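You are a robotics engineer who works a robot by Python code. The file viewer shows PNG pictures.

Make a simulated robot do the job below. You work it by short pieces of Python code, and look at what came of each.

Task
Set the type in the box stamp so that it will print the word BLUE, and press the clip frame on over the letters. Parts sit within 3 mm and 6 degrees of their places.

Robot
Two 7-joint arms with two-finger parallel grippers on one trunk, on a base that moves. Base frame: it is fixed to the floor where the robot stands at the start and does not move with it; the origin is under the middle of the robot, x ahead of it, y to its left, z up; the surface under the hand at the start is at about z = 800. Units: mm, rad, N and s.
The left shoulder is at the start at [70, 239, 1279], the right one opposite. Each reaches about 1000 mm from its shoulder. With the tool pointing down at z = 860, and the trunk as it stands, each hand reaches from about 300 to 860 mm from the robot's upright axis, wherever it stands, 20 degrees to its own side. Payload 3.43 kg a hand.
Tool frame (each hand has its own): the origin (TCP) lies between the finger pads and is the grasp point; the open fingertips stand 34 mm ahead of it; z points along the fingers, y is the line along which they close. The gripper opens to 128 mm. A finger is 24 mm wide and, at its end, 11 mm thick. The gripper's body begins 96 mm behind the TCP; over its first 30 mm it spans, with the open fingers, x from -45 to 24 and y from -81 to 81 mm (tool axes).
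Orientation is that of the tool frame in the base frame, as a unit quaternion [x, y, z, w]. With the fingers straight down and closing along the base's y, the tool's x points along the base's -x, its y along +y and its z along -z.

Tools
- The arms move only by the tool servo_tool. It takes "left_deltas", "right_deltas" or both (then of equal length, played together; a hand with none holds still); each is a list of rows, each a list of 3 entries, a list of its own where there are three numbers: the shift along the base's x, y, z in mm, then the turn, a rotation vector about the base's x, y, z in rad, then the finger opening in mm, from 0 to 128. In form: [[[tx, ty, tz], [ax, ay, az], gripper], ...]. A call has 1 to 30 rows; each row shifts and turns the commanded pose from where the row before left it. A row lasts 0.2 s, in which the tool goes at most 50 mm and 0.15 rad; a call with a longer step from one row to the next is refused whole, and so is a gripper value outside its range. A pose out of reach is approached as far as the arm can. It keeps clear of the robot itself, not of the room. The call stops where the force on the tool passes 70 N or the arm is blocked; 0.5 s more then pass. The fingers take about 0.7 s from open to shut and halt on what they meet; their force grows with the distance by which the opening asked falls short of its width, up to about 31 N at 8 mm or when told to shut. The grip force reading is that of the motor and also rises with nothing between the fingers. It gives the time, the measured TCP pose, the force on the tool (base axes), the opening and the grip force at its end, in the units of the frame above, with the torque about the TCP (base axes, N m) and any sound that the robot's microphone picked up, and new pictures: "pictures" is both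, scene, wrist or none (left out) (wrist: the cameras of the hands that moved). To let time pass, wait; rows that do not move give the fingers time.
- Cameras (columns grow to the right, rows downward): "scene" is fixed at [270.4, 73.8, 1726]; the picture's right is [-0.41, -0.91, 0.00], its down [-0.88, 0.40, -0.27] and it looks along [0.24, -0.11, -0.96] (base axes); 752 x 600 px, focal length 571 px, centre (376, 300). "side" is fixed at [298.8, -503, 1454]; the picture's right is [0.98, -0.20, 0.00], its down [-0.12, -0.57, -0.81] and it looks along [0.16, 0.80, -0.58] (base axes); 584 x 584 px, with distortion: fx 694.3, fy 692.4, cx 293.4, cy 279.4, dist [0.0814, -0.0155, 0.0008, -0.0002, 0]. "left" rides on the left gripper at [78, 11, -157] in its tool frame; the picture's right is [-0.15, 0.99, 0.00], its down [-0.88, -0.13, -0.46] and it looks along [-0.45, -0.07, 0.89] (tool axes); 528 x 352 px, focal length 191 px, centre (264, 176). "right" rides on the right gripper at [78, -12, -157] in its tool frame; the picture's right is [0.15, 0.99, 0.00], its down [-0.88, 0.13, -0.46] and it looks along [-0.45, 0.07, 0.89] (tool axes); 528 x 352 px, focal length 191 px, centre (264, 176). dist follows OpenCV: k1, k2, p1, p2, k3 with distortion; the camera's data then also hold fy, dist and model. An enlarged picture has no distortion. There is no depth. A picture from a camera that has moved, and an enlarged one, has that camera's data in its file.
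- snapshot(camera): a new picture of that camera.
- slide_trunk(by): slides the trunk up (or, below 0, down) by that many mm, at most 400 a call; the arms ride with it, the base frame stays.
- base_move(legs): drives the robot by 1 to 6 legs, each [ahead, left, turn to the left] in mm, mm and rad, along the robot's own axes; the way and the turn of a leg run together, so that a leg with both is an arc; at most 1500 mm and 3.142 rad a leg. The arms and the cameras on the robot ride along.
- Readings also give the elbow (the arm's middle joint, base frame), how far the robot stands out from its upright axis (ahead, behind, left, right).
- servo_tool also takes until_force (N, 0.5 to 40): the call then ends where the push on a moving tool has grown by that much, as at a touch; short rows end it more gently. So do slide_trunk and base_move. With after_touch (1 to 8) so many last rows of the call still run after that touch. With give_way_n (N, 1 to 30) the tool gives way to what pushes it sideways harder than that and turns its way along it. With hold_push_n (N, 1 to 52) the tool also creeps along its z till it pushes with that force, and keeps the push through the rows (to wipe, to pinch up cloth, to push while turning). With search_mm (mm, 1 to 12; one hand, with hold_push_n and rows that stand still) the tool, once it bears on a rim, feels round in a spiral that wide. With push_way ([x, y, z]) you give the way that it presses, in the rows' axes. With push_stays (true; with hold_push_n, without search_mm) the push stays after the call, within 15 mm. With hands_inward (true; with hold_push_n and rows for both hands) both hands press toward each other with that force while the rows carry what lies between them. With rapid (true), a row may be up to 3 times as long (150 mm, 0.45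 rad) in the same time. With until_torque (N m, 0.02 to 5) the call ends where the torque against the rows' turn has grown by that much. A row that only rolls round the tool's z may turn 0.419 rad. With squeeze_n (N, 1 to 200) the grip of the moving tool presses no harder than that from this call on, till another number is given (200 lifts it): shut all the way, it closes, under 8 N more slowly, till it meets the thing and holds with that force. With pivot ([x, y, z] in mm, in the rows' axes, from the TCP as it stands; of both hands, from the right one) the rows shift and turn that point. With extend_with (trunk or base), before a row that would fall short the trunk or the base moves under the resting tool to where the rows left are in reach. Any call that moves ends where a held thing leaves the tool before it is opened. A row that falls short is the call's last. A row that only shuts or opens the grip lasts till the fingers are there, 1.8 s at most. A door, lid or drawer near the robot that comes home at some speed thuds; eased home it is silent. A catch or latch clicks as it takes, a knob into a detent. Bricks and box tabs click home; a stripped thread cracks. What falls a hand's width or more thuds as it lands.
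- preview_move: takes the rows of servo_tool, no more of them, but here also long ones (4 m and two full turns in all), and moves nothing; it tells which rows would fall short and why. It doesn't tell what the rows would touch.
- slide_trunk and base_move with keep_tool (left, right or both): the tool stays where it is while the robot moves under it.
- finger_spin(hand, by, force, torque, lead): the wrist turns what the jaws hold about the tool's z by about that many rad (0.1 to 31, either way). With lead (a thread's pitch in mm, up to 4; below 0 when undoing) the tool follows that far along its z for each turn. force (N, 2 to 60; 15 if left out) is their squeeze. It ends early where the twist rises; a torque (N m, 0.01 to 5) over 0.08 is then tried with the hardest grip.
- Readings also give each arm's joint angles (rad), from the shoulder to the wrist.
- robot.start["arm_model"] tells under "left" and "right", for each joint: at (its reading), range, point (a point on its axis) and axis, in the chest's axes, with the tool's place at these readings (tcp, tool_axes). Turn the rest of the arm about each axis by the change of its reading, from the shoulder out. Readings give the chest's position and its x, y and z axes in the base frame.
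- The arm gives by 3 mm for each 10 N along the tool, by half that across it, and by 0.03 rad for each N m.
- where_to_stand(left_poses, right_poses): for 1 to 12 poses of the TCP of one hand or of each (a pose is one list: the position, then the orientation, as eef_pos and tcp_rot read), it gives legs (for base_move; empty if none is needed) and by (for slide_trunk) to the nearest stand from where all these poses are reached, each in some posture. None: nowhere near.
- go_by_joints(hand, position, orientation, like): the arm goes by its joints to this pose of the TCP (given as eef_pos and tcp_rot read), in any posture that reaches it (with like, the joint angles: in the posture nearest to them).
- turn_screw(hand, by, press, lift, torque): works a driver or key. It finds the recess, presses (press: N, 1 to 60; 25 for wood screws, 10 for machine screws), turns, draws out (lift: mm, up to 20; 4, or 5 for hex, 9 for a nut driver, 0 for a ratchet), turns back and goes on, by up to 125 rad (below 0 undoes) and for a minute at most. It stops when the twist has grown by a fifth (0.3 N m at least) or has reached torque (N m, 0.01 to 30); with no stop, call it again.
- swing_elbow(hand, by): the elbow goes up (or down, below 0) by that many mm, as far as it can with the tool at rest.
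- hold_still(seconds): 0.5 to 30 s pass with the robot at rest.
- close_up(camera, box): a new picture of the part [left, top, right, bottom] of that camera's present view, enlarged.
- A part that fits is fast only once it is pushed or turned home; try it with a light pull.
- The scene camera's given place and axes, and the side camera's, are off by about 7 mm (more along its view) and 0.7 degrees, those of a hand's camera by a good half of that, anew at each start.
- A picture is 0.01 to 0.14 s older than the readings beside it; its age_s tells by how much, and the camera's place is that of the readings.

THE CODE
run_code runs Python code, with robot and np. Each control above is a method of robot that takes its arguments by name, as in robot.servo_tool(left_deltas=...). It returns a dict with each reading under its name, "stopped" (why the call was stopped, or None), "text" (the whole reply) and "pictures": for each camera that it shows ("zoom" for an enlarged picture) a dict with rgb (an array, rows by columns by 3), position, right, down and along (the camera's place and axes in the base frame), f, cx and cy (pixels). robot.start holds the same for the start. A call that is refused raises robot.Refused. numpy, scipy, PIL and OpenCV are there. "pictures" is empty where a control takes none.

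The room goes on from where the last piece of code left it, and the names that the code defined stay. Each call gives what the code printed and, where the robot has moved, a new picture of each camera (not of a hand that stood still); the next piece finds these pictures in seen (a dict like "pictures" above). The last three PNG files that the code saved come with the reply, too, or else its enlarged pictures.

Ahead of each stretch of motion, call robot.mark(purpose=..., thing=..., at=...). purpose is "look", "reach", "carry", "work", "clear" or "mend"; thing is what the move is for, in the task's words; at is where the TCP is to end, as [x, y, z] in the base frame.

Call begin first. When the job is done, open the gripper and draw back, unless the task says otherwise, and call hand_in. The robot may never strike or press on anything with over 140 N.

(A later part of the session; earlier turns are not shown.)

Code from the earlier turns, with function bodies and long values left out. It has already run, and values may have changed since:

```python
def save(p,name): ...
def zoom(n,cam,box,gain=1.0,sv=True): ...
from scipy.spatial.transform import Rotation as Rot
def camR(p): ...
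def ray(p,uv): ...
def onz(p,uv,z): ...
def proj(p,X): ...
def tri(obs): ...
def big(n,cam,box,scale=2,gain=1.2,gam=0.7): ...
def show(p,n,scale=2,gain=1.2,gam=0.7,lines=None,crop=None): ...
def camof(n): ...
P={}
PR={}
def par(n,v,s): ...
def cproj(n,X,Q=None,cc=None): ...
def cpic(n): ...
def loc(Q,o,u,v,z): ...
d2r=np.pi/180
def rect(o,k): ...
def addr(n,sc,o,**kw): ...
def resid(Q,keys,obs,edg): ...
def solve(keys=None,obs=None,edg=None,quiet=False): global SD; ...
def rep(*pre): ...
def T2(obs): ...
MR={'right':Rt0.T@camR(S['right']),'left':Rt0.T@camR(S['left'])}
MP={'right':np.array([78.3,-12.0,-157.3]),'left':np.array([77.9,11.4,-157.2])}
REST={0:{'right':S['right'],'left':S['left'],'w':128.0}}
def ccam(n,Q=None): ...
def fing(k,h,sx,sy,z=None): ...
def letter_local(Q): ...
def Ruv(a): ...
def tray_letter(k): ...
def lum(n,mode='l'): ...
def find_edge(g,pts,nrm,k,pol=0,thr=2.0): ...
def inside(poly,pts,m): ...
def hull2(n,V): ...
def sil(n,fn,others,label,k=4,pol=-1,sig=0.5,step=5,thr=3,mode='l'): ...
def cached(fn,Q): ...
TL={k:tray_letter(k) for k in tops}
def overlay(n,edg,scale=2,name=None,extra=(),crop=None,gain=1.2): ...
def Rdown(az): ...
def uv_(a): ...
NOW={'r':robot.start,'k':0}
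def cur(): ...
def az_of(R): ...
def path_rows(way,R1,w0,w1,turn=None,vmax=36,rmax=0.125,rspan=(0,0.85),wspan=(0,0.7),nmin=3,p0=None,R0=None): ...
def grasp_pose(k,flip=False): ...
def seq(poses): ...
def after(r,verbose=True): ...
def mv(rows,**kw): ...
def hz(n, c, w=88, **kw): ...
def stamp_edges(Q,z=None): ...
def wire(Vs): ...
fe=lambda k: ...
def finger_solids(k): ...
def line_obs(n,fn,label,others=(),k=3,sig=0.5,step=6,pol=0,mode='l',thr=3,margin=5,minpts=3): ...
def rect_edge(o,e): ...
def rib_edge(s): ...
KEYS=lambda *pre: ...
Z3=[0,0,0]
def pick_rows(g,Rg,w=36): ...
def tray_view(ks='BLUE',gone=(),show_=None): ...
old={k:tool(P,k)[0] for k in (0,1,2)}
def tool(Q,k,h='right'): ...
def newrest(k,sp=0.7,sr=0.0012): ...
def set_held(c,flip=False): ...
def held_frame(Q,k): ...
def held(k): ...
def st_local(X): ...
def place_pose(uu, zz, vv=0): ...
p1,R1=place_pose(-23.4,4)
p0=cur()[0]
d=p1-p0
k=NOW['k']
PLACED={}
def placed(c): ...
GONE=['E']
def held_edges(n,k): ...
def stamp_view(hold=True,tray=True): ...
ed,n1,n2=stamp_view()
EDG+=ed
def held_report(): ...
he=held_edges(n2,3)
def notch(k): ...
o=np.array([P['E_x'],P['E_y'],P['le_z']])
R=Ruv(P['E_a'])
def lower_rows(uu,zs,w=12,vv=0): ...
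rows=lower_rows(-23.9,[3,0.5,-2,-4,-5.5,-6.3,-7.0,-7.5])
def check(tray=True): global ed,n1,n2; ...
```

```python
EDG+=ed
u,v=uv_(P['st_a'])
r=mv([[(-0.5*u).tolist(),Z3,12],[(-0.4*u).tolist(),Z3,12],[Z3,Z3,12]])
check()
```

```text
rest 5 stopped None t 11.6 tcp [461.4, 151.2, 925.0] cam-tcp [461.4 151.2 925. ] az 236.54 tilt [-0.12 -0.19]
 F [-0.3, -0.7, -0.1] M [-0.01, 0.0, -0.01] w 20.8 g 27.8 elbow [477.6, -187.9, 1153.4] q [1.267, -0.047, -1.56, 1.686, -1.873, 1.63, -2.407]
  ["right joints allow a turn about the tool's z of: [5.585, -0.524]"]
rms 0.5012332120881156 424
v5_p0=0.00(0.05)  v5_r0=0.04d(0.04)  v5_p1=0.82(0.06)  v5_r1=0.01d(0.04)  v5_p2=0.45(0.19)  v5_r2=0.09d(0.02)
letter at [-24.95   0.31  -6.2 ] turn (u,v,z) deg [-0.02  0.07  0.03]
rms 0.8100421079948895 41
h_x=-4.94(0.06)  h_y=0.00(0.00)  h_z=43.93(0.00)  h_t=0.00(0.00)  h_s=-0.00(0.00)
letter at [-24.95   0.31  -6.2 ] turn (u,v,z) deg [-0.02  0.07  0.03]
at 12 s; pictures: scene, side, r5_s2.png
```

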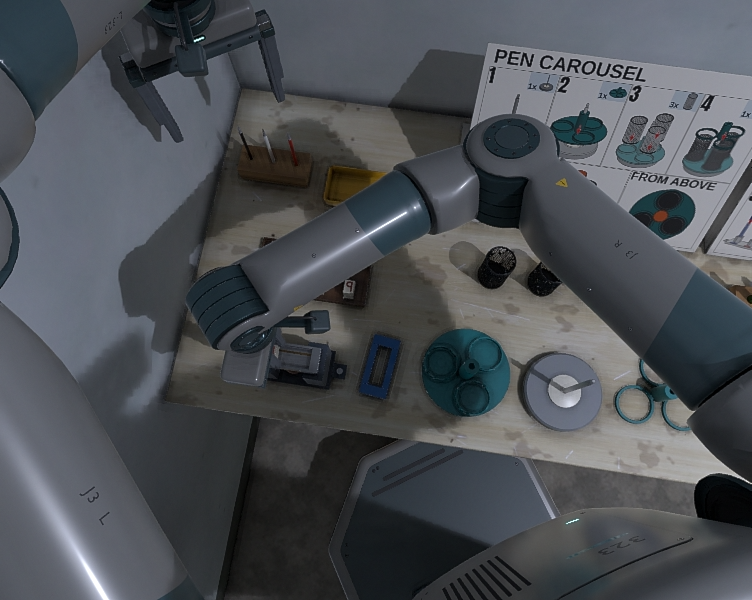

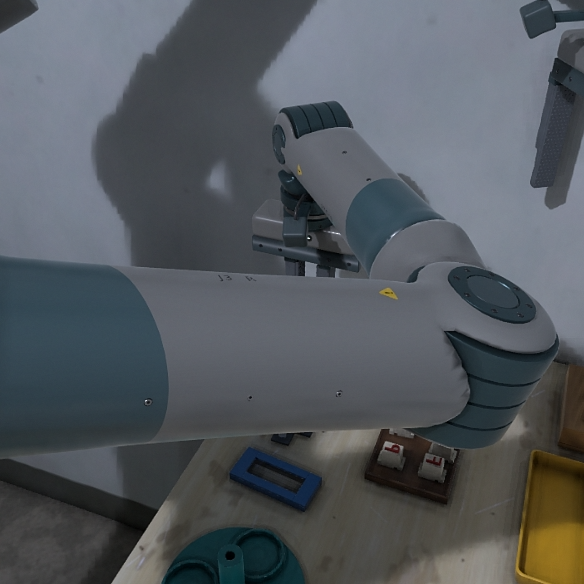

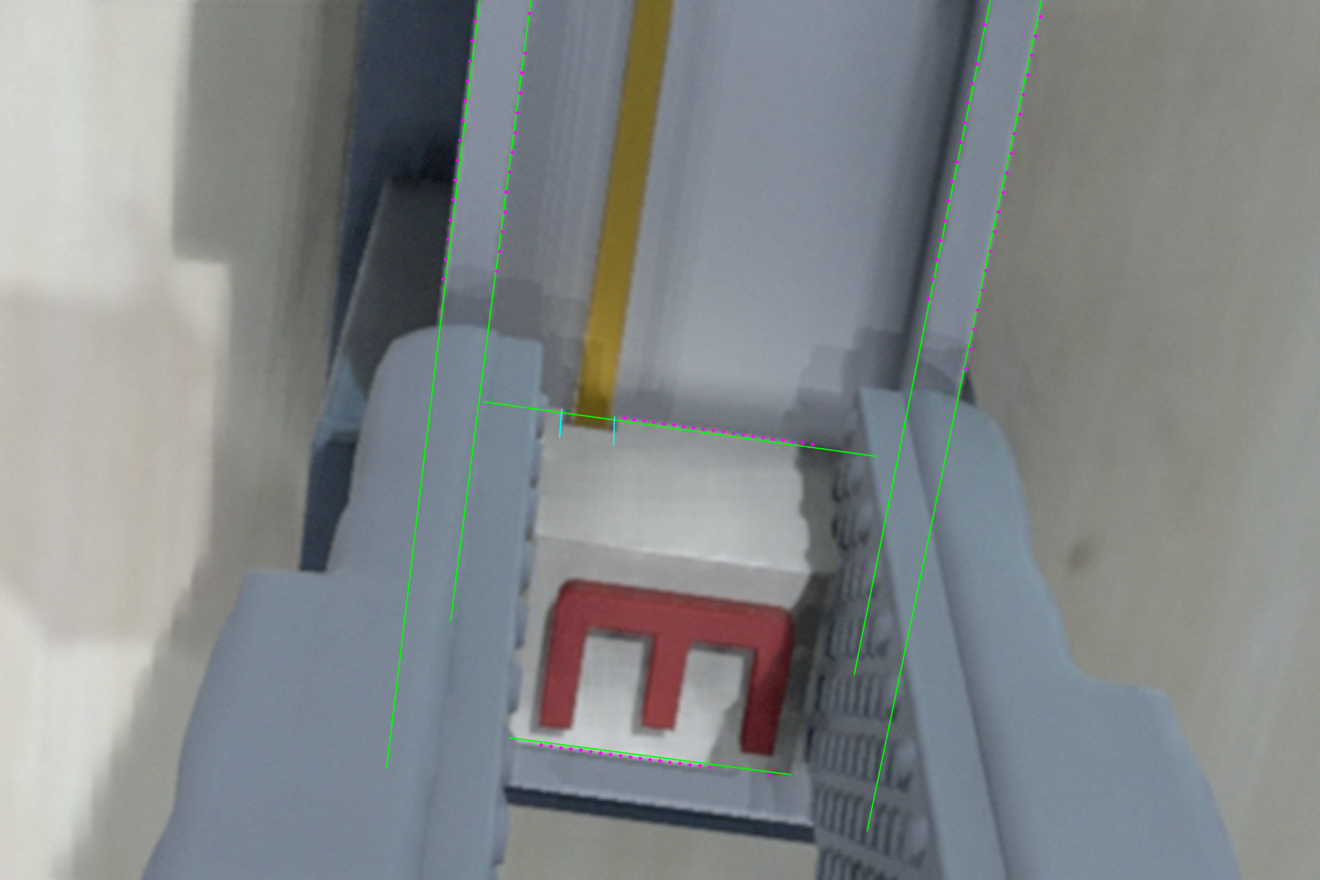

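```python
def put(c,uu,vv=0.0): par(f'p{c}_u',uu,0.5);par(f'p{c}_v',vv,0.4);PLACED[c]=uu
put('E',-24.7,0.2)
OFF=5.5
def release(c):
    p0=cur()[0];robot.mark(purpose='clear',thing='letter '+c,at=(p0+[0,0,28]).tolist())
    return [[Z3,Z3,26],[Z3,Z3,34],[[0,0,4],Z3,36],[[0,0,10],Z3,36],[[0,0,14],Z3,36]]
g,Rg=grasp_pose('U',flip=True);print(g,az_of(Rg)/d2r)
p0,R0=cur();up=p0+[0,0,28]
rows=path_rows([up+[10,-8,8],up+(g-up)*[.55,.55,0]+[0,0,0],g+[-6,5,55],g+[0,0,30]],Rg,36,36,turn=az_of(Rg)-az_of(R0),rmax=0.147,rspan=(0,1),p0=up,R0=R0)
print(len(rows),robot.preview_move(right_deltas=[[[0,0,28],Z3,36]]+rows[:29])['text'])
```

```text
[558.74  52.91 851.32] 62.853515239128136
26 every row is in reach
at 12 s; pictures: scene, side
```

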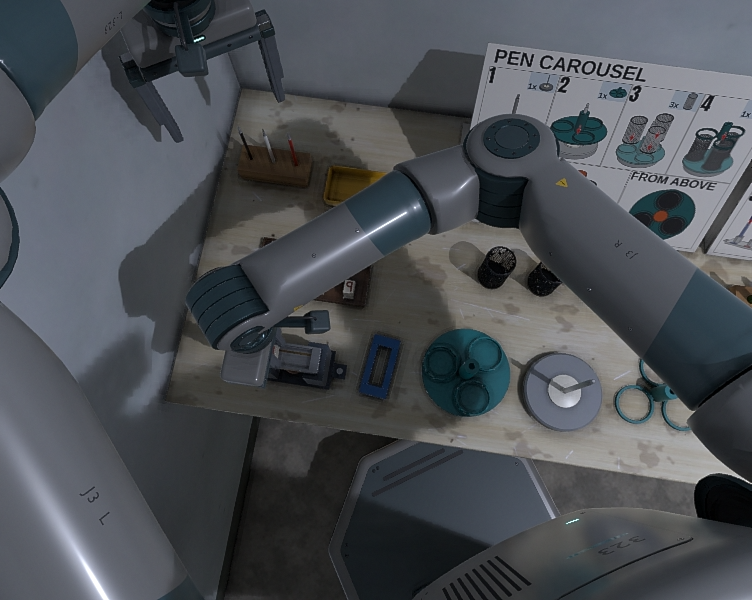

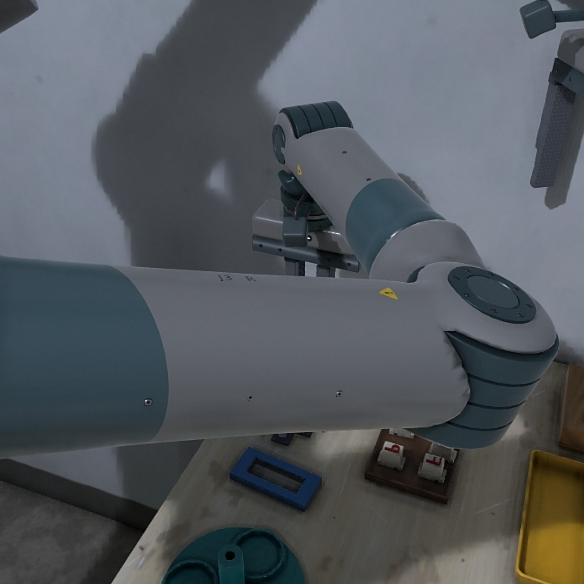

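```python
r=robot.servo_tool(right_deltas=release('E'));print(r['stopped'],r['right_force'],r['right_width'])
assert r['stopped'] is None
robot.mark(purpose='reach',thing='letter U',at=g.tolist())
r=mv(rows)
ed=tray_view('LUB',gone=GONE);EDG+=ed;k=NOW['k'];rep(f'v{k}');print(cur()[0],g,az_of(cur()[1])/d2r)
overlay(f'r{k}_U',ed,2.5,extra=fe(k),gain=1.4)
n=hz(f'r{k}_st',loc(P,'st',-5,0,P['st_z']),170);overlay(n,[],2.5,extra=stamp_edges(P)+wire(placed('E')(P)),gain=1.4)
big('s_chk','scene',[228,305,354,405],scale=1.5);
```

```text
None [0.7, -0.2, -1.0] 35.9
rest 6 stopped None t 19.7 tcp [557.8, 51.9, 880.2] cam-tcp [557.8  51.9 880.2] az 62.88 tilt [-0.12 -0.24]
 F [0.4, 1.4, 0.3] M [-0.02, 0.0, 0.01] w 35.9 g 0.0 elbow [447.6, -266.1, 1076.2] q [1.054, 0.133, -1.304, 1.581, -2.091, 1.749, 0.234]
  ["right joints allow a turn about the tool's z of: [2.967, -3.316]"]
rms 1.4867035529851762 151
rms 0.37582568678275724 147
v6_p0=0.83(0.08)  v6_r0=-0.01d(0.06)  v6_p1=0.65(0.07)  v6_r1=0.04d(0.06)  v6_p2=-0.14(0.11)  v6_r2=0.03d(0.03)
[558.63  52.55 880.06] [558.74  52.91 851.32] 62.9053602905695
at 20 s; pictures: scene, right, side, r6_U.png, r6_st.png, s_chk.png
```

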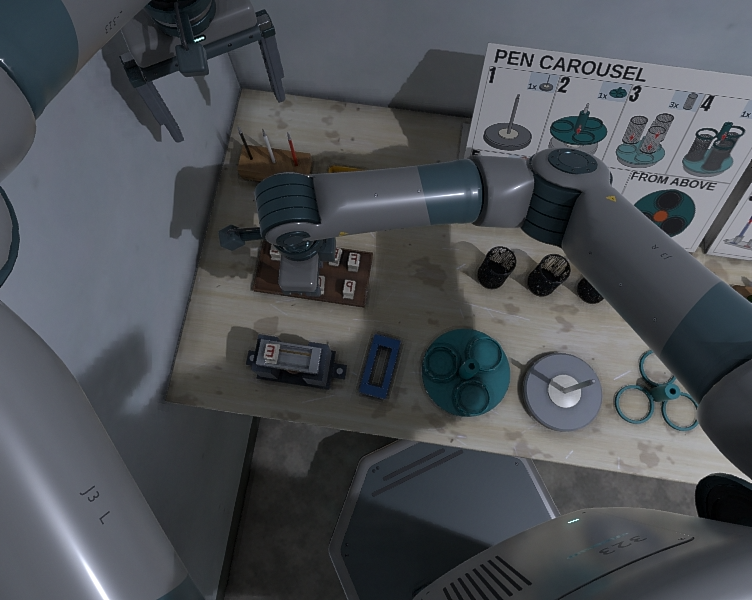

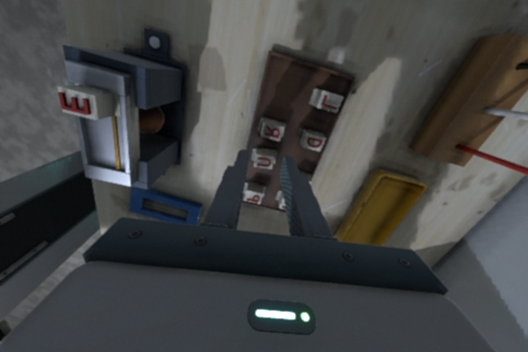

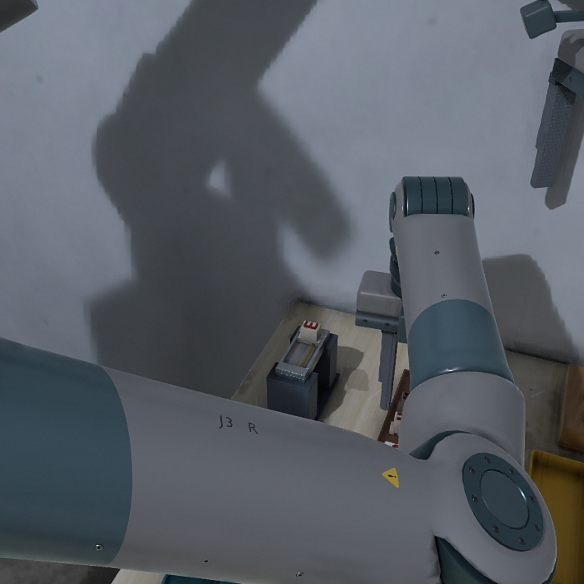

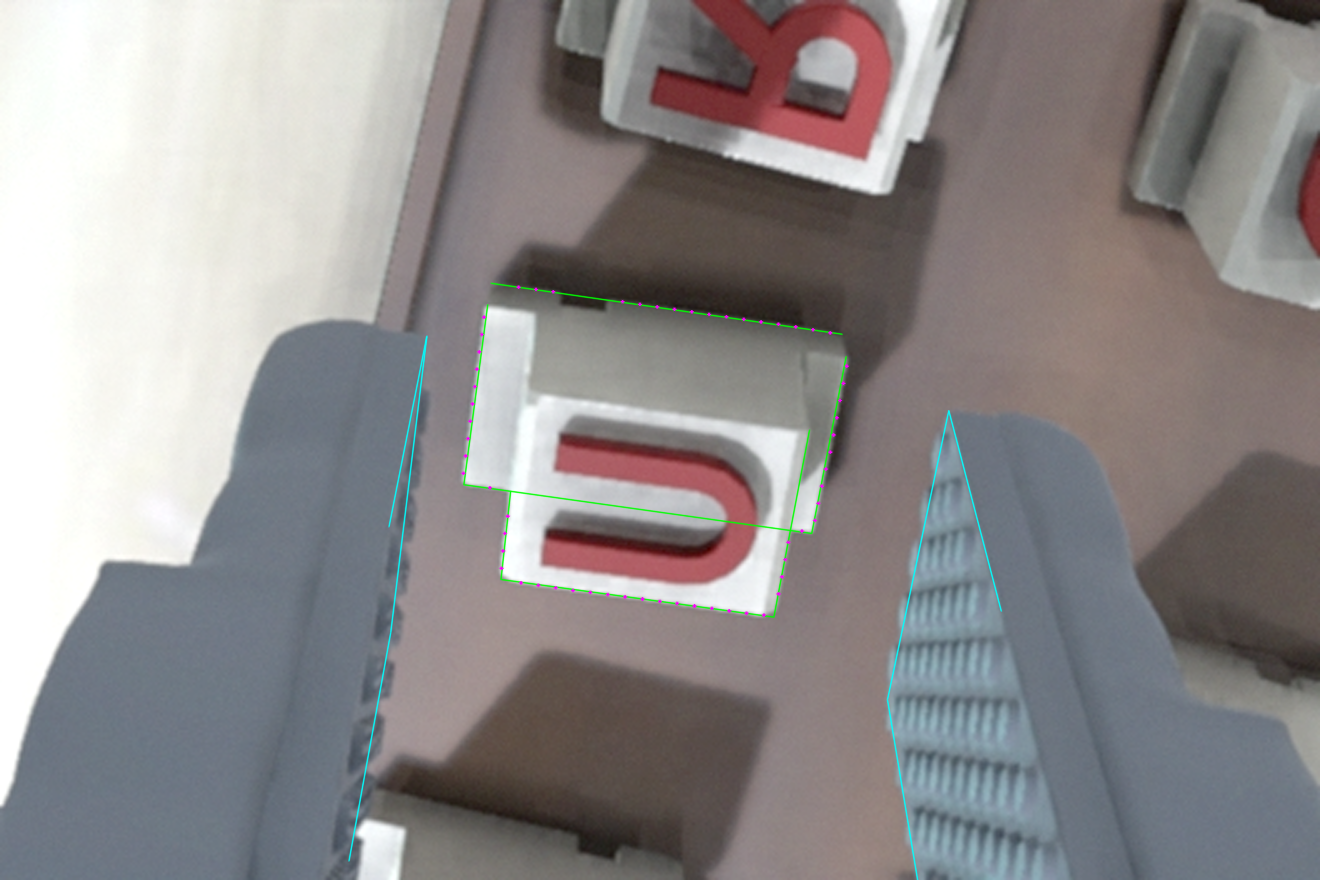

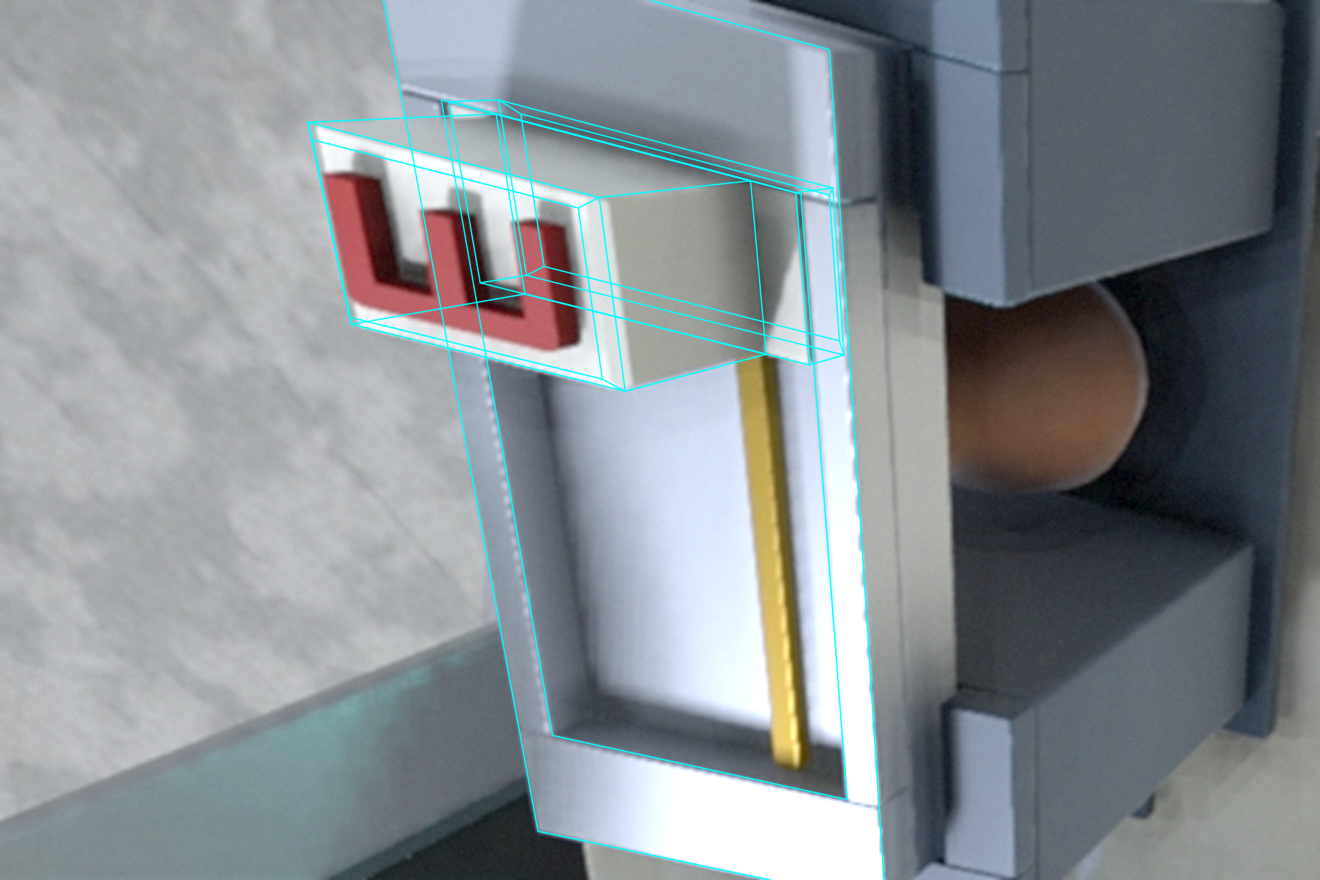

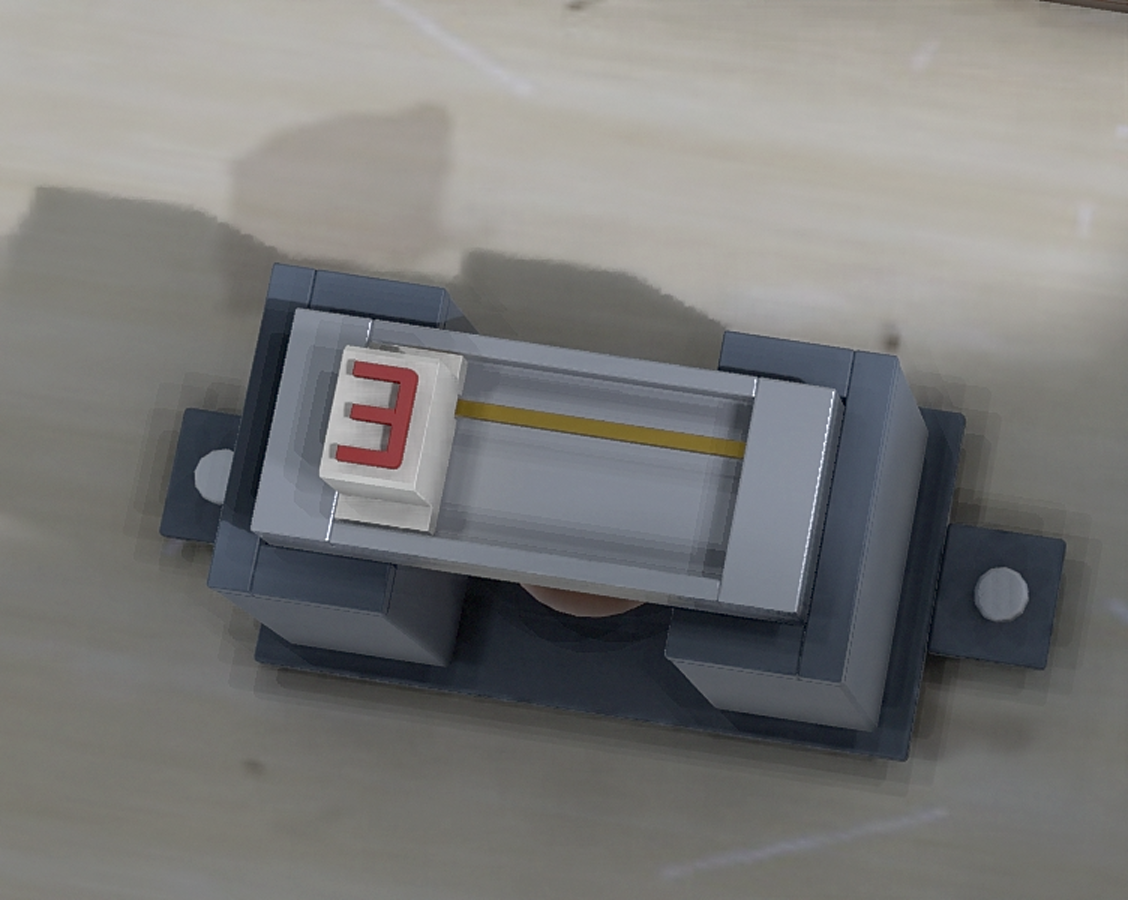

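```python
r=mv(pick_rows(g,Rg));k=NOW['k']
def mixed_view(ks):
    k=NOW['k'];names=[(hz(f'r{k}_{c}',np.array([P[c+'_x'],P[c+'_y'],820.])),c) for c in ks]
    ns=hz(f'r{k}_st',loc(P,'st',0,0,P['st_z']),200);occ=finger_solids(k)+[V for c in PLACED for V in placed(c)(P)]
    for k_ in (8,2.5):
        ed=[]
        for n,c in names: ed+=sil(n,TL[c],[V for o in TL if o!=c and o not in GONE for V in TL[o](P)]+finger_solids(k),'tl'+c,k=k_,step=7)
        if k_<5 or not names:
            for e in ['AB','BC','CD','DA','ab','bc','cd']: ed+=line_obs(ns,rect_edge('st',e),'st'+e,occ,k=min(k_,4),sig=0.9,step=8)
        solve(KEYS(f'v{k}'),[],ed,quiet=k_>5)
    rep(f'v{k}');print(cur()[0],az_of(cur()[1])/d2r,cur()[1][:2,2]/d2r);return ed
ed=mixed_view('L');set_held('U')
n=hz(f'r{k}_h',(264,160));he=held_edges(n,k);solve(['h_x','h_s'],[],he);rep('h')
overlay(n,he,2.5,extra=notch(k),gain=1.4)
```

```text
rest 7 stopped None t 21.7 tcp [557.7, 50.7, 851.8] cam-tcp [557.7  50.7 851.8] az 62.92 tilt [-0.14  0.08]
 F [-1.1, -0.2, -0.4] M [-0.02, -0.02, -0.03] w 20.8 g 28.4 elbow [436.9, -265.0, 1064.4] q [1.023, 0.136, -1.328, 1.55, -2.124, 1.695, 0.211]
  ["right joints allow a turn about the tool's z of: [3.142, -3.316]"]
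rms 0.22330516216461074 45
v7_p0=-0.05(0.40)  v7_r0=0.01d(0.07)  v7_p1=0.03(0.59)  v7_r1=-0.00d(0.07)  v7_p2=-0.12(0.15)  v7_r2=0.02d(0.07)
[557.65  50.73 851.68] 62.93780533523238 [-0.14  0.09]
held [-3.08  0.1  44.37] 0.019069509418549856
rms 0.0 2
h_x=-3.08(0.30)  h_y=0.00(0.00)  h_z=44.37(0.00)  h_t=0.00(0.00)  h_s=0.00(0.00)
at 22 s; pictures: scene, right, side, r7_h.png
```

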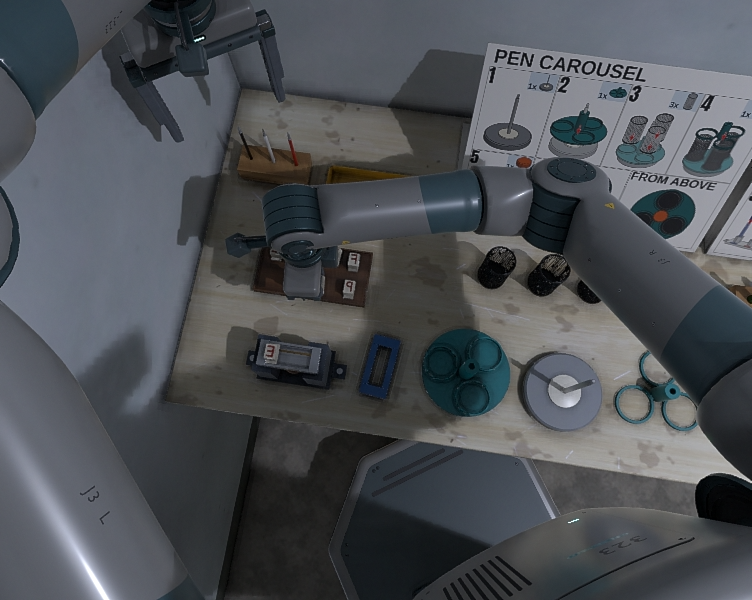

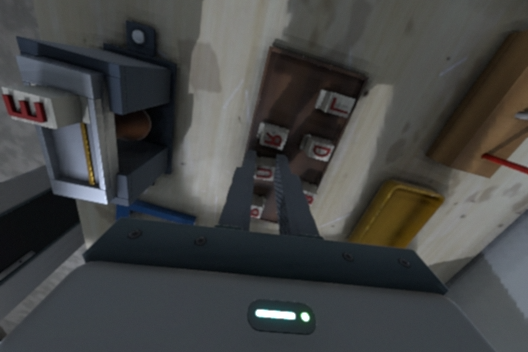

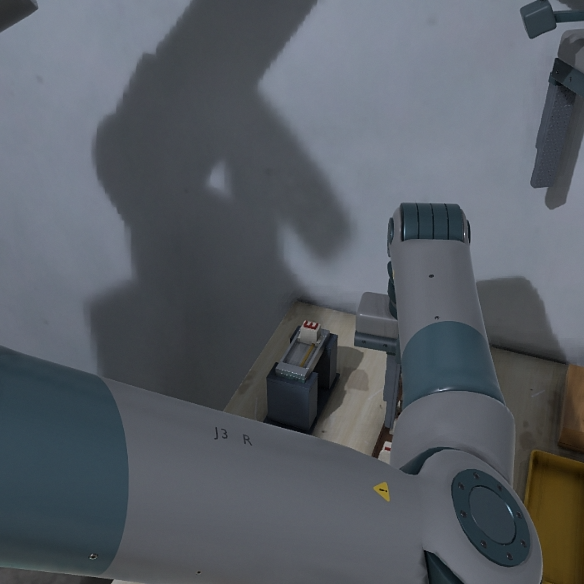

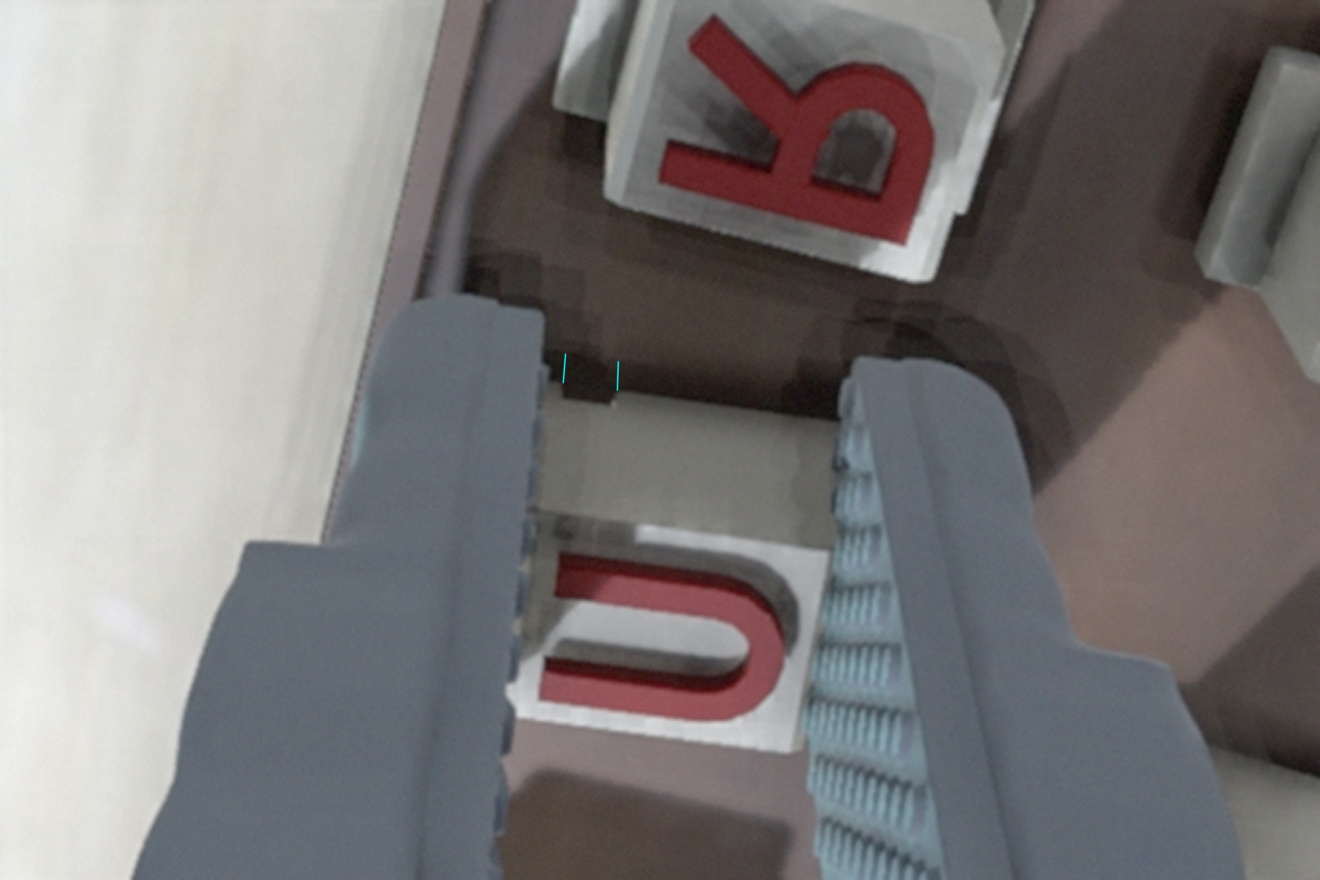

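```python
def init_view(p):
    k=NOW['k'];d=np.array(p)-np.array(REST[k]['r']['right_eef_pos'])
    for i in range(3): P[f'v{k}_p{i}']=d[i];P[f'v{k}_r{i}']=0.;PR[f'v{k}_p{i}']=(0,1.0)
init_view(g);ed=mixed_view('L');set_held('U')
he=held_edges(n,k);solve(['h_x','h_s'],[],he);rep('h')
overlay(n,he,2.5,extra=notch(k),gain=1.4);overlay(f'r{k}_st',ed,2,gain=1.2)
```

```text
rms 0.9265368009635295 104
v7_p0=-0.14(0.10)  v7_r0=-0.01d(0.07)  v7_p1=2.25(0.10)  v7_r1=0.11d(0.09)  v7_p2=2.86(0.16)  v7_r2=-0.06d(0.07)
[557.56  52.95 854.66] 62.8562506392845 [-0.24  0.07]
held [-4.95  1.27 47.34] -0.048151640225140305
rms 1.8135098150549664 5
h_x=-5.22(0.10)  h_y=0.00(0.00)  h_z=47.34(0.00)  h_t=-0.00(0.00)  h_s=-0.00(0.00)
at 22 s; pictures: r7_h.png, r7_st.png
```

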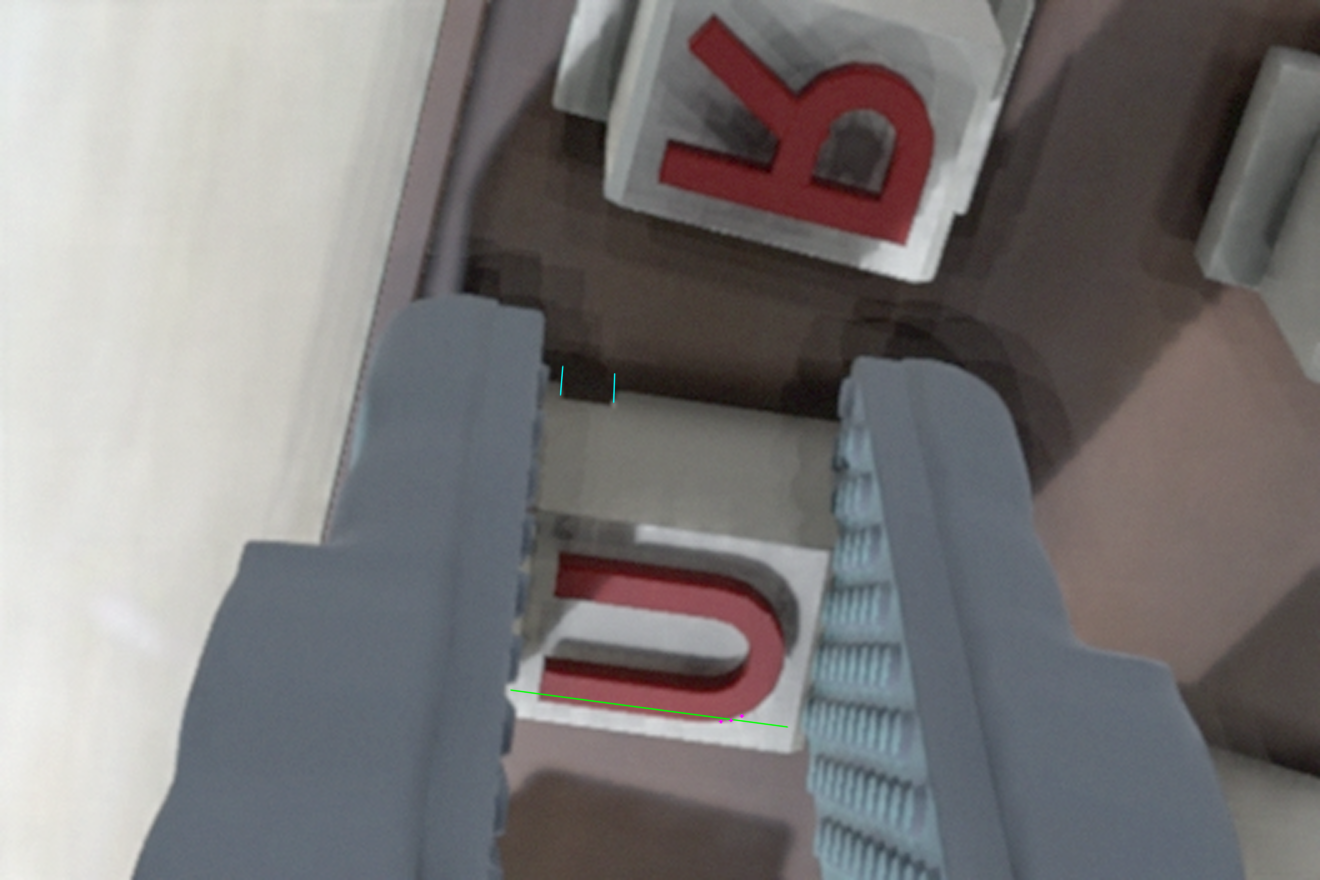

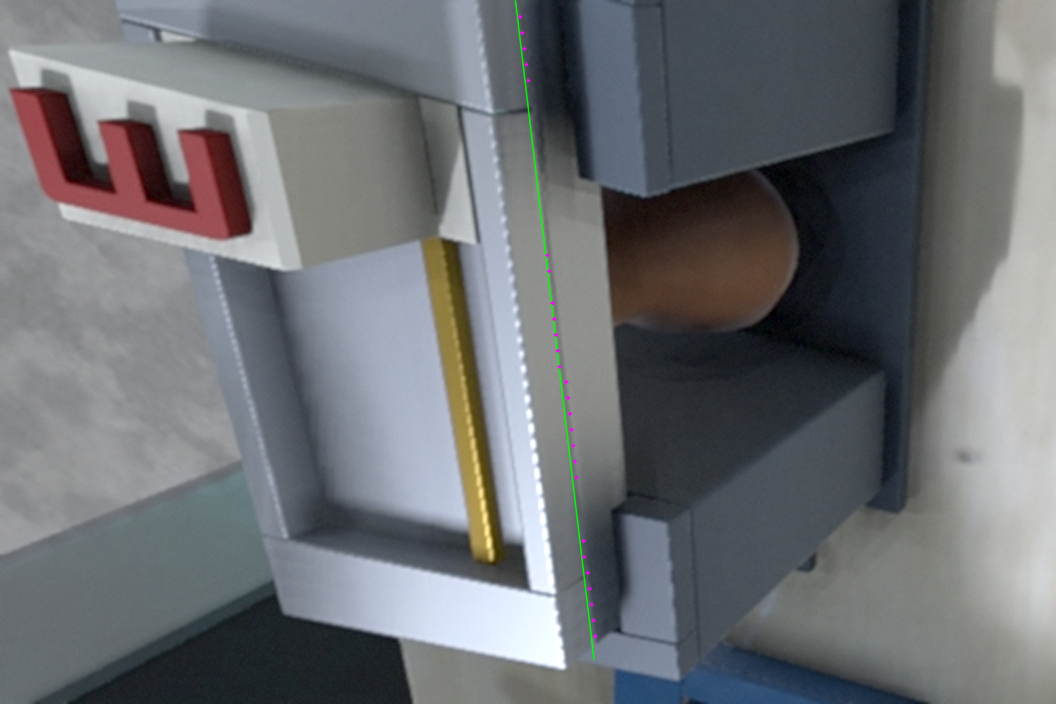

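```python
ED2=[]
for k_ in (6,3):
    ED2=[]
    for n in ['s_tr2','d_l1','d_l2','r_tr2','l_tr2','r1_U','r1_B']:
        for c in 'DRFP': ED2+=sil(n,TL[c],[V for o in TL if o!=c for V in TL[o](P)],'tl'+c,k=k_,step=7)
    solve(KEYS('D','R','F','P'),[],ED2)
rep('D','R','F','P')
def mixed_view(ks,stamp=True,k1=8):
    k=NOW['k'];names=[(hz(f'r{k}_{c}',np.array([P[c+'_x'],P[c+'_y'],820.])),c) for c in ks]
    ns=hz(f'r{k}_st',loc(P,'st',0,0,P['st_z']),200);occ=finger_solids(k)+[V for c in PLACED for V in placed(c)(P)]
    for it,k_ in enumerate((k1,4,2.5)):
        ed=[]
        for n,c in names: ed+=sil(n,TL[c],[V for o in TL if o!=c and o not in GONE for V in TL[o](P)]+finger_solids(k),'tl'+c,k=k_,step=7)
        if it==2 and stamp:
            for e in ['AB','BC','CD','DA','ab','bc','cd']: ed+=line_obs(ns,rect_edge('st',e),'st'+e,occ,k=2.5,sig=0.9,step=8)
        solve(KEYS(f'v{k}'),[],ed,quiet=it<2)
    rep(f'v{k}');print(cur()[0],az_of(cur()[1])/d2r,cur()[1][:2,2]/d2r);return ed
k=NOW['k'];init_view(g);ed=mixed_view('LDR',k1=12);set_held('U')
n=f'r{k}_h';he=held_edges(n,k);solve(['h_x','h_s'],[],he);rep('h')
overlay(n,he,2.5,extra=notch(k),gain=1.4);overlay(f'r{k}_st',ed,2,gain=1.2,extra=stamp_edges(P));overlay(f'r{k}_L',ed,2,gain=1.2,extra=wire(TL['L'](P)))
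```

```text
rms 1.4133907437995301 1008
rms 0.6650266476024825 996
D_x=616.10(0.02)  D_y=52.39(0.02)  D_a=-33.49d(0.12)
R_x=575.89(0.02)  R_y=78.90(0.03)  R_a=-33.44d(0.14)
F_x=567.60(0.02)  F_y=-21.18(0.03)  F_a=-33.71d(0.14)
P_x=527.45(0.02)  P_y=5.31(0.02)  P_a=-33.20d(0.12)
rms 0.39923261262455406 352
v7_p0=0.86(0.04)  v7_r0=-0.00d(0.05)  v7_p1=1.44(0.04)  v7_r1=-0.08d(0.05)  v7_p2=-0.46(0.06)  v7_r2=-0.01d(0.03)
[558.56  52.14 851.34] 62.91242269691676 [-0.05  0.08]
held [-4.76 -0.13 44.02] 0.04283063692663708
rms 1.9180548421695631 25
h_x=-4.78(0.07)  h_y=0.00(0.00)  h_z=44.02(0.00)  h_t=0.00(0.00)  h_s=0.00(0.00)
at 22 s; pictures: r7_h.png, r7_st.png, r7_L.png
```

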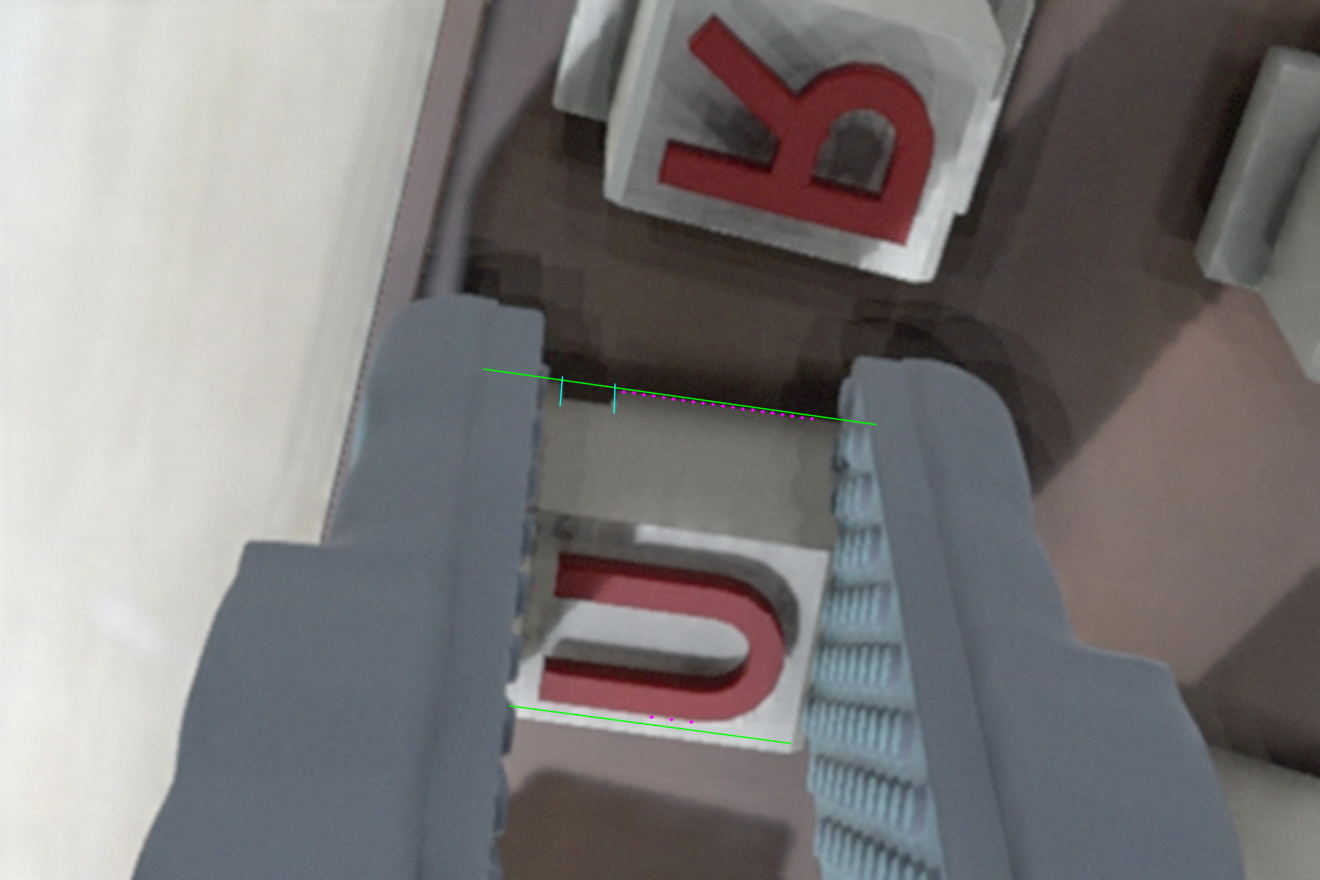

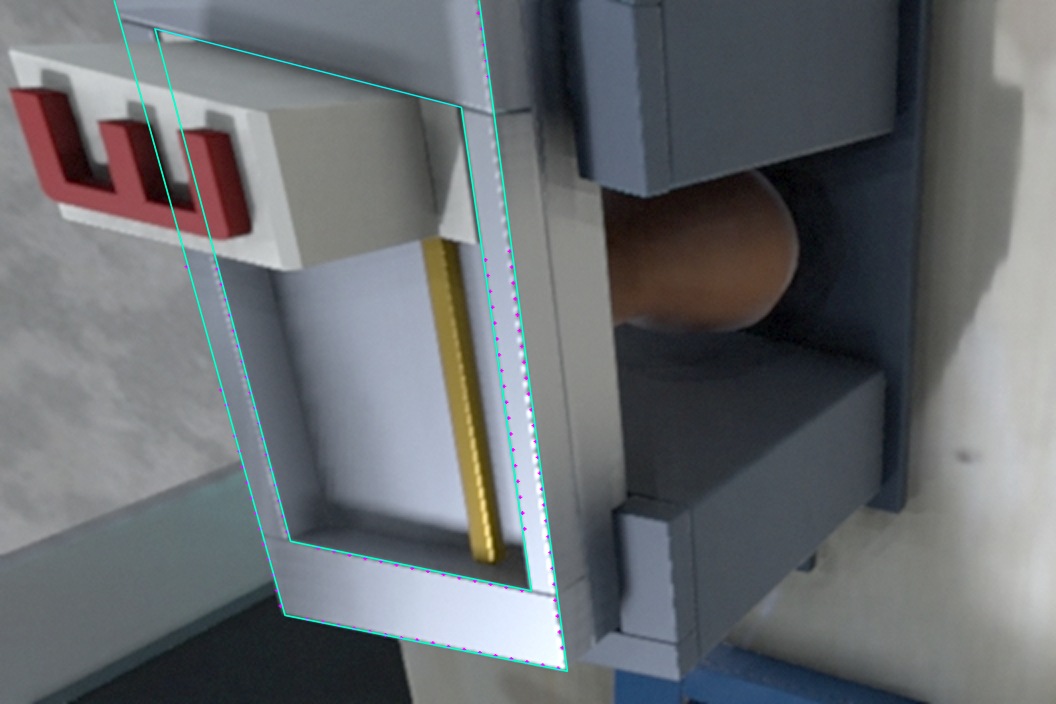

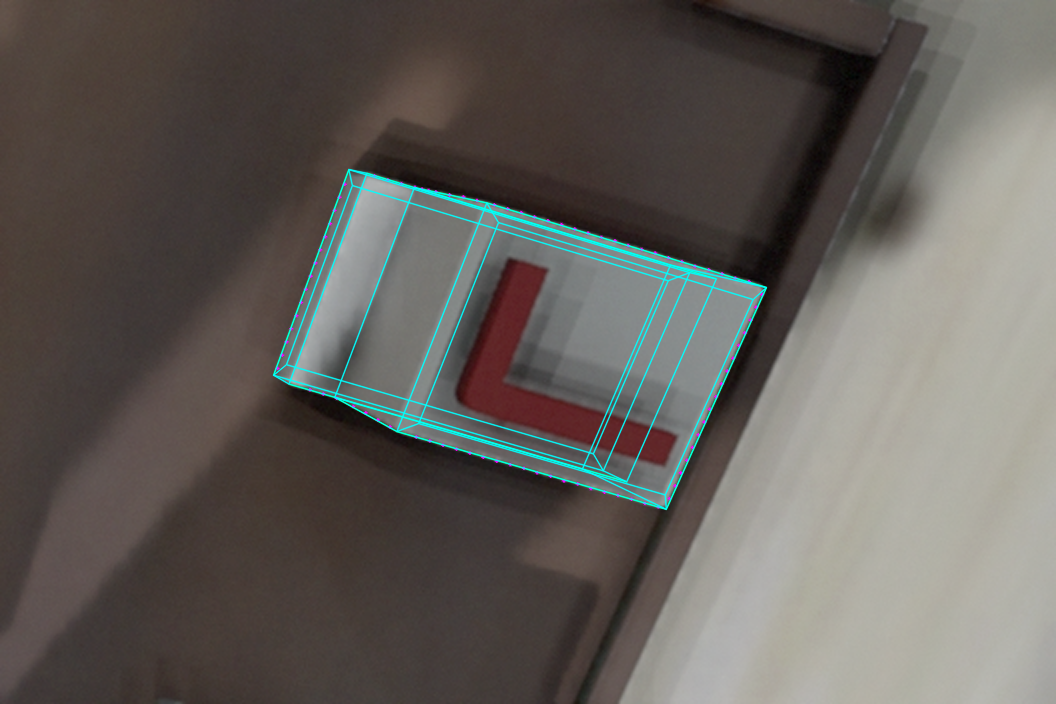

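```python
def held_edges(n,k,kk=3):
    H=held(k);out=[];fs=finger_solids(k)
    out+=line_obs(n,lambda Q:H(Q)[1][[5,6]],'h_low',fs,k=kk,step=4)
    out+=line_obs(n,lambda Q:H(Q)[0][[4,7]],'h_top',fs,k=kk,step=4)
    return out
he=held_edges(n,k);solve(['h_x','h_s'],[],he);rep('h');GONE.append('U')
p0,R0=cur();p1,R1=place_pose(-5.2,4);u,v=uv_(P['st_a'])
a=p0+[0,0,30];b=p1+[0,0,14]+2*u
mid=path_rows([a+(b-a)*[.12,.12,0]+[0,0,40],a+(b-a)*[.5,.5,0]+[0,0,80],b+8*u+6*v+[0,0,12],b],R1,12,12,turn=az_of(R1)-az_of(R0),rmax=0.149,rspan=(0,.97),p0=a,R0=R0)
# even turn, so that all fits one call
def even(rows,tot,n0):
    w=np.ones(len(rows));w[0]=w[-1]=.5;return [[r_[0],(tot*wi/w.sum()).tolist(),r_[2]] for r_,wi in zip(rows,w)]
print(len(mid),max(np.linalg.norm(m[1]) for m in mid))
rows=[[[0,0,7],Z3,12],[[0,0,23],Z3,12]]+mid+[[((p1-b)*.65).tolist(),Z3,12],[((p1-b)*.35).tolist(),Z3,12]]
X=p0.copy();A=az_of(R0)
for m in rows:
    X=X+m[0];A+=m[1][2];print(st_local(X-[0,0,44]),round(A/d2r))
print(len(rows))
```

```text
rms 0.21694988858308492 46
h_x=-5.07(0.05)  h_y=0.00(0.00)  h_z=44.02(0.00)  h_t=0.00(0.00)  h_s=-0.00(0.00)
26 0.14726791788744542
[  9.96 136.37 -73.36] 63
[  9.96 136.37 -50.36] 63
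[  9.93 135.82 -47.85] 67
[  9.87 134.93 -44.18] 72
[  9.79 133.6  -39.5 ] 77
[  9.69 131.77 -33.99] 83
[  9.54 129.37 -27.87] 90
[  9.36 126.38 -21.37] 97
[  9.15 122.78 -14.77] 104
[  8.89 118.58  -8.28] 112
[  8.5  113.24  -1.17] 120
[  7.96 106.68   6.45] 128
[ 7.35 99.1  13.97] 136
[ 6.76 90.76 20.73] 145
[ 6.26 81.98 26.  ] 153
[ 5.96 73.12 29.09] 162
[ 6.06 64.25 29.69] 170
[ 7.43 53.93 29.79] 178
[ 9.49 42.87 29.87] 186
[11.47 32.16 29.93] 194
[12.79 22.67 29.98] 201
[13.06 15.03 30.01] 208
[12.12  9.53 30.02] 215
[10.05  6.18 30.03] 221
[ 7.45  4.07 28.08] 227
[ 5.09  2.27 24.03] 232
[ 3.17  0.9  20.38] 236
[ 1.84 -0.   18.03] 237
[ 0.54 -0.    8.93] 237
[-0.16 -0.    4.03] 237
30
at 22 s; pictures: none, as the robot has not moved
```

```python
robot.mark(purpose='carry',thing='letter U',at=place_pose(-8.6,-6.2)[0].tolist())
r=mv(rows)
def stamp_view(hold=True,tray='LDRBFP',k1=9,pE=True):
    k=NOW['k'];n1=hz(f'r{k}_s1',loc(P,'st',32,0,P['st_z']));n2=hz(f'r{k}_s2',(264,165))
    names=[(hz(f'r{k}_{c}',np.array([P[c+'_x'],P[c+'_y'],820.])),c) for c in tray if c not in GONE]
    occ=finger_solids(k)+(held(k)(P) if hold else [])+[V for c in PLACED for V in placed(c)(P)]
    for it,k_ in enumerate((k1,4,2.5)):
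        ed=[]
        if it:
            for n in (n1,n2):
                for e in ['AB','BC','CD','ab','bc','cd']: ed+=line_obs(n,rect_edge('st',e),'st'+e,occ,k=k_,sig=0.6,step=8)
        for n,c in names: ed+=sil(n,TL[c],[V for o in TL if o!=c and o not in GONE for V in TL[o](P)]+finger_solids(k),'tl'+c,k=k_,step=9,sig=0.8)
        solve(KEYS(f'v{k}'),[],ed,quiet=it<2)
    rep(f'v{k}');return ed,n1,n2
def check():
    global ed,n1,n2,he
    ed,n1,n2=stamp_view();k=NOW['k']
    he=held_edges(n2,k);solve(['h_x','h_s'],[],he,quiet=True);print('h_x %.2f'%P['h_x'],len(he));held_report()
    # the stamp's own shift against the tray
    sv={q:P[q] for q in('st_x','st_y','st_a')};solve(['st_x','st_y','st_a'],[],[e for e in ed if e[4].startswith('st')],quiet=True)
    print('stamp shift',Ruv(P['st_a']).T@[P['st_x']-sv['st_x'],P['st_y']-sv['st_y'],0],(P['st_a']-sv['st_a'])/d2r);held_report();P.update(sv)
    overlay(n2,ed+he,2.5,extra=notch(k),gain=1.4);overlay(n1,ed,2,gain=1.3)
init_view(p1);check()
```

```text
rest 8 stopped None t 28.3 tcp [449.8, 134.5, 936.9] cam-tcp [449.8 134.5 936.9] az 236.68 tilt [-0.17  0.22]
 F [-0.3, 0.6, -0.3] M [0.04, -0.01, -0.02] w 20.8 g 27.8 elbow [487.7, -200.6, 1175.6] q [1.325, -0.01, -1.599, 1.773, -1.82, 1.59, -2.347]
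  ["right joints allow a turn about the tool's z of: [5.411, -0.698]"]
rms 0.4348542941392521 501
v8_p0=0.32(0.05)  v8_r0=0.02d(0.04)  v8_p1=1.11(0.08)  v8_r1=-0.10d(0.04)  v8_p2=0.53(0.19)  v8_r2=-0.03d(0.02)
h_x -5.10 2
letter at [-5.47 -0.24  5.71] turn (u,v,z) deg [-0.19  0.21 -0.03]
stamp shift [-0.03  0.    0.  ] -0.0060868732625204945
letter at [-5.44 -0.24  5.71] turn (u,v,z) deg [-0.19  0.21 -0.02]
at 28 s; pictures: scene, right, side, r8_s2.png, r8_s1.png
```

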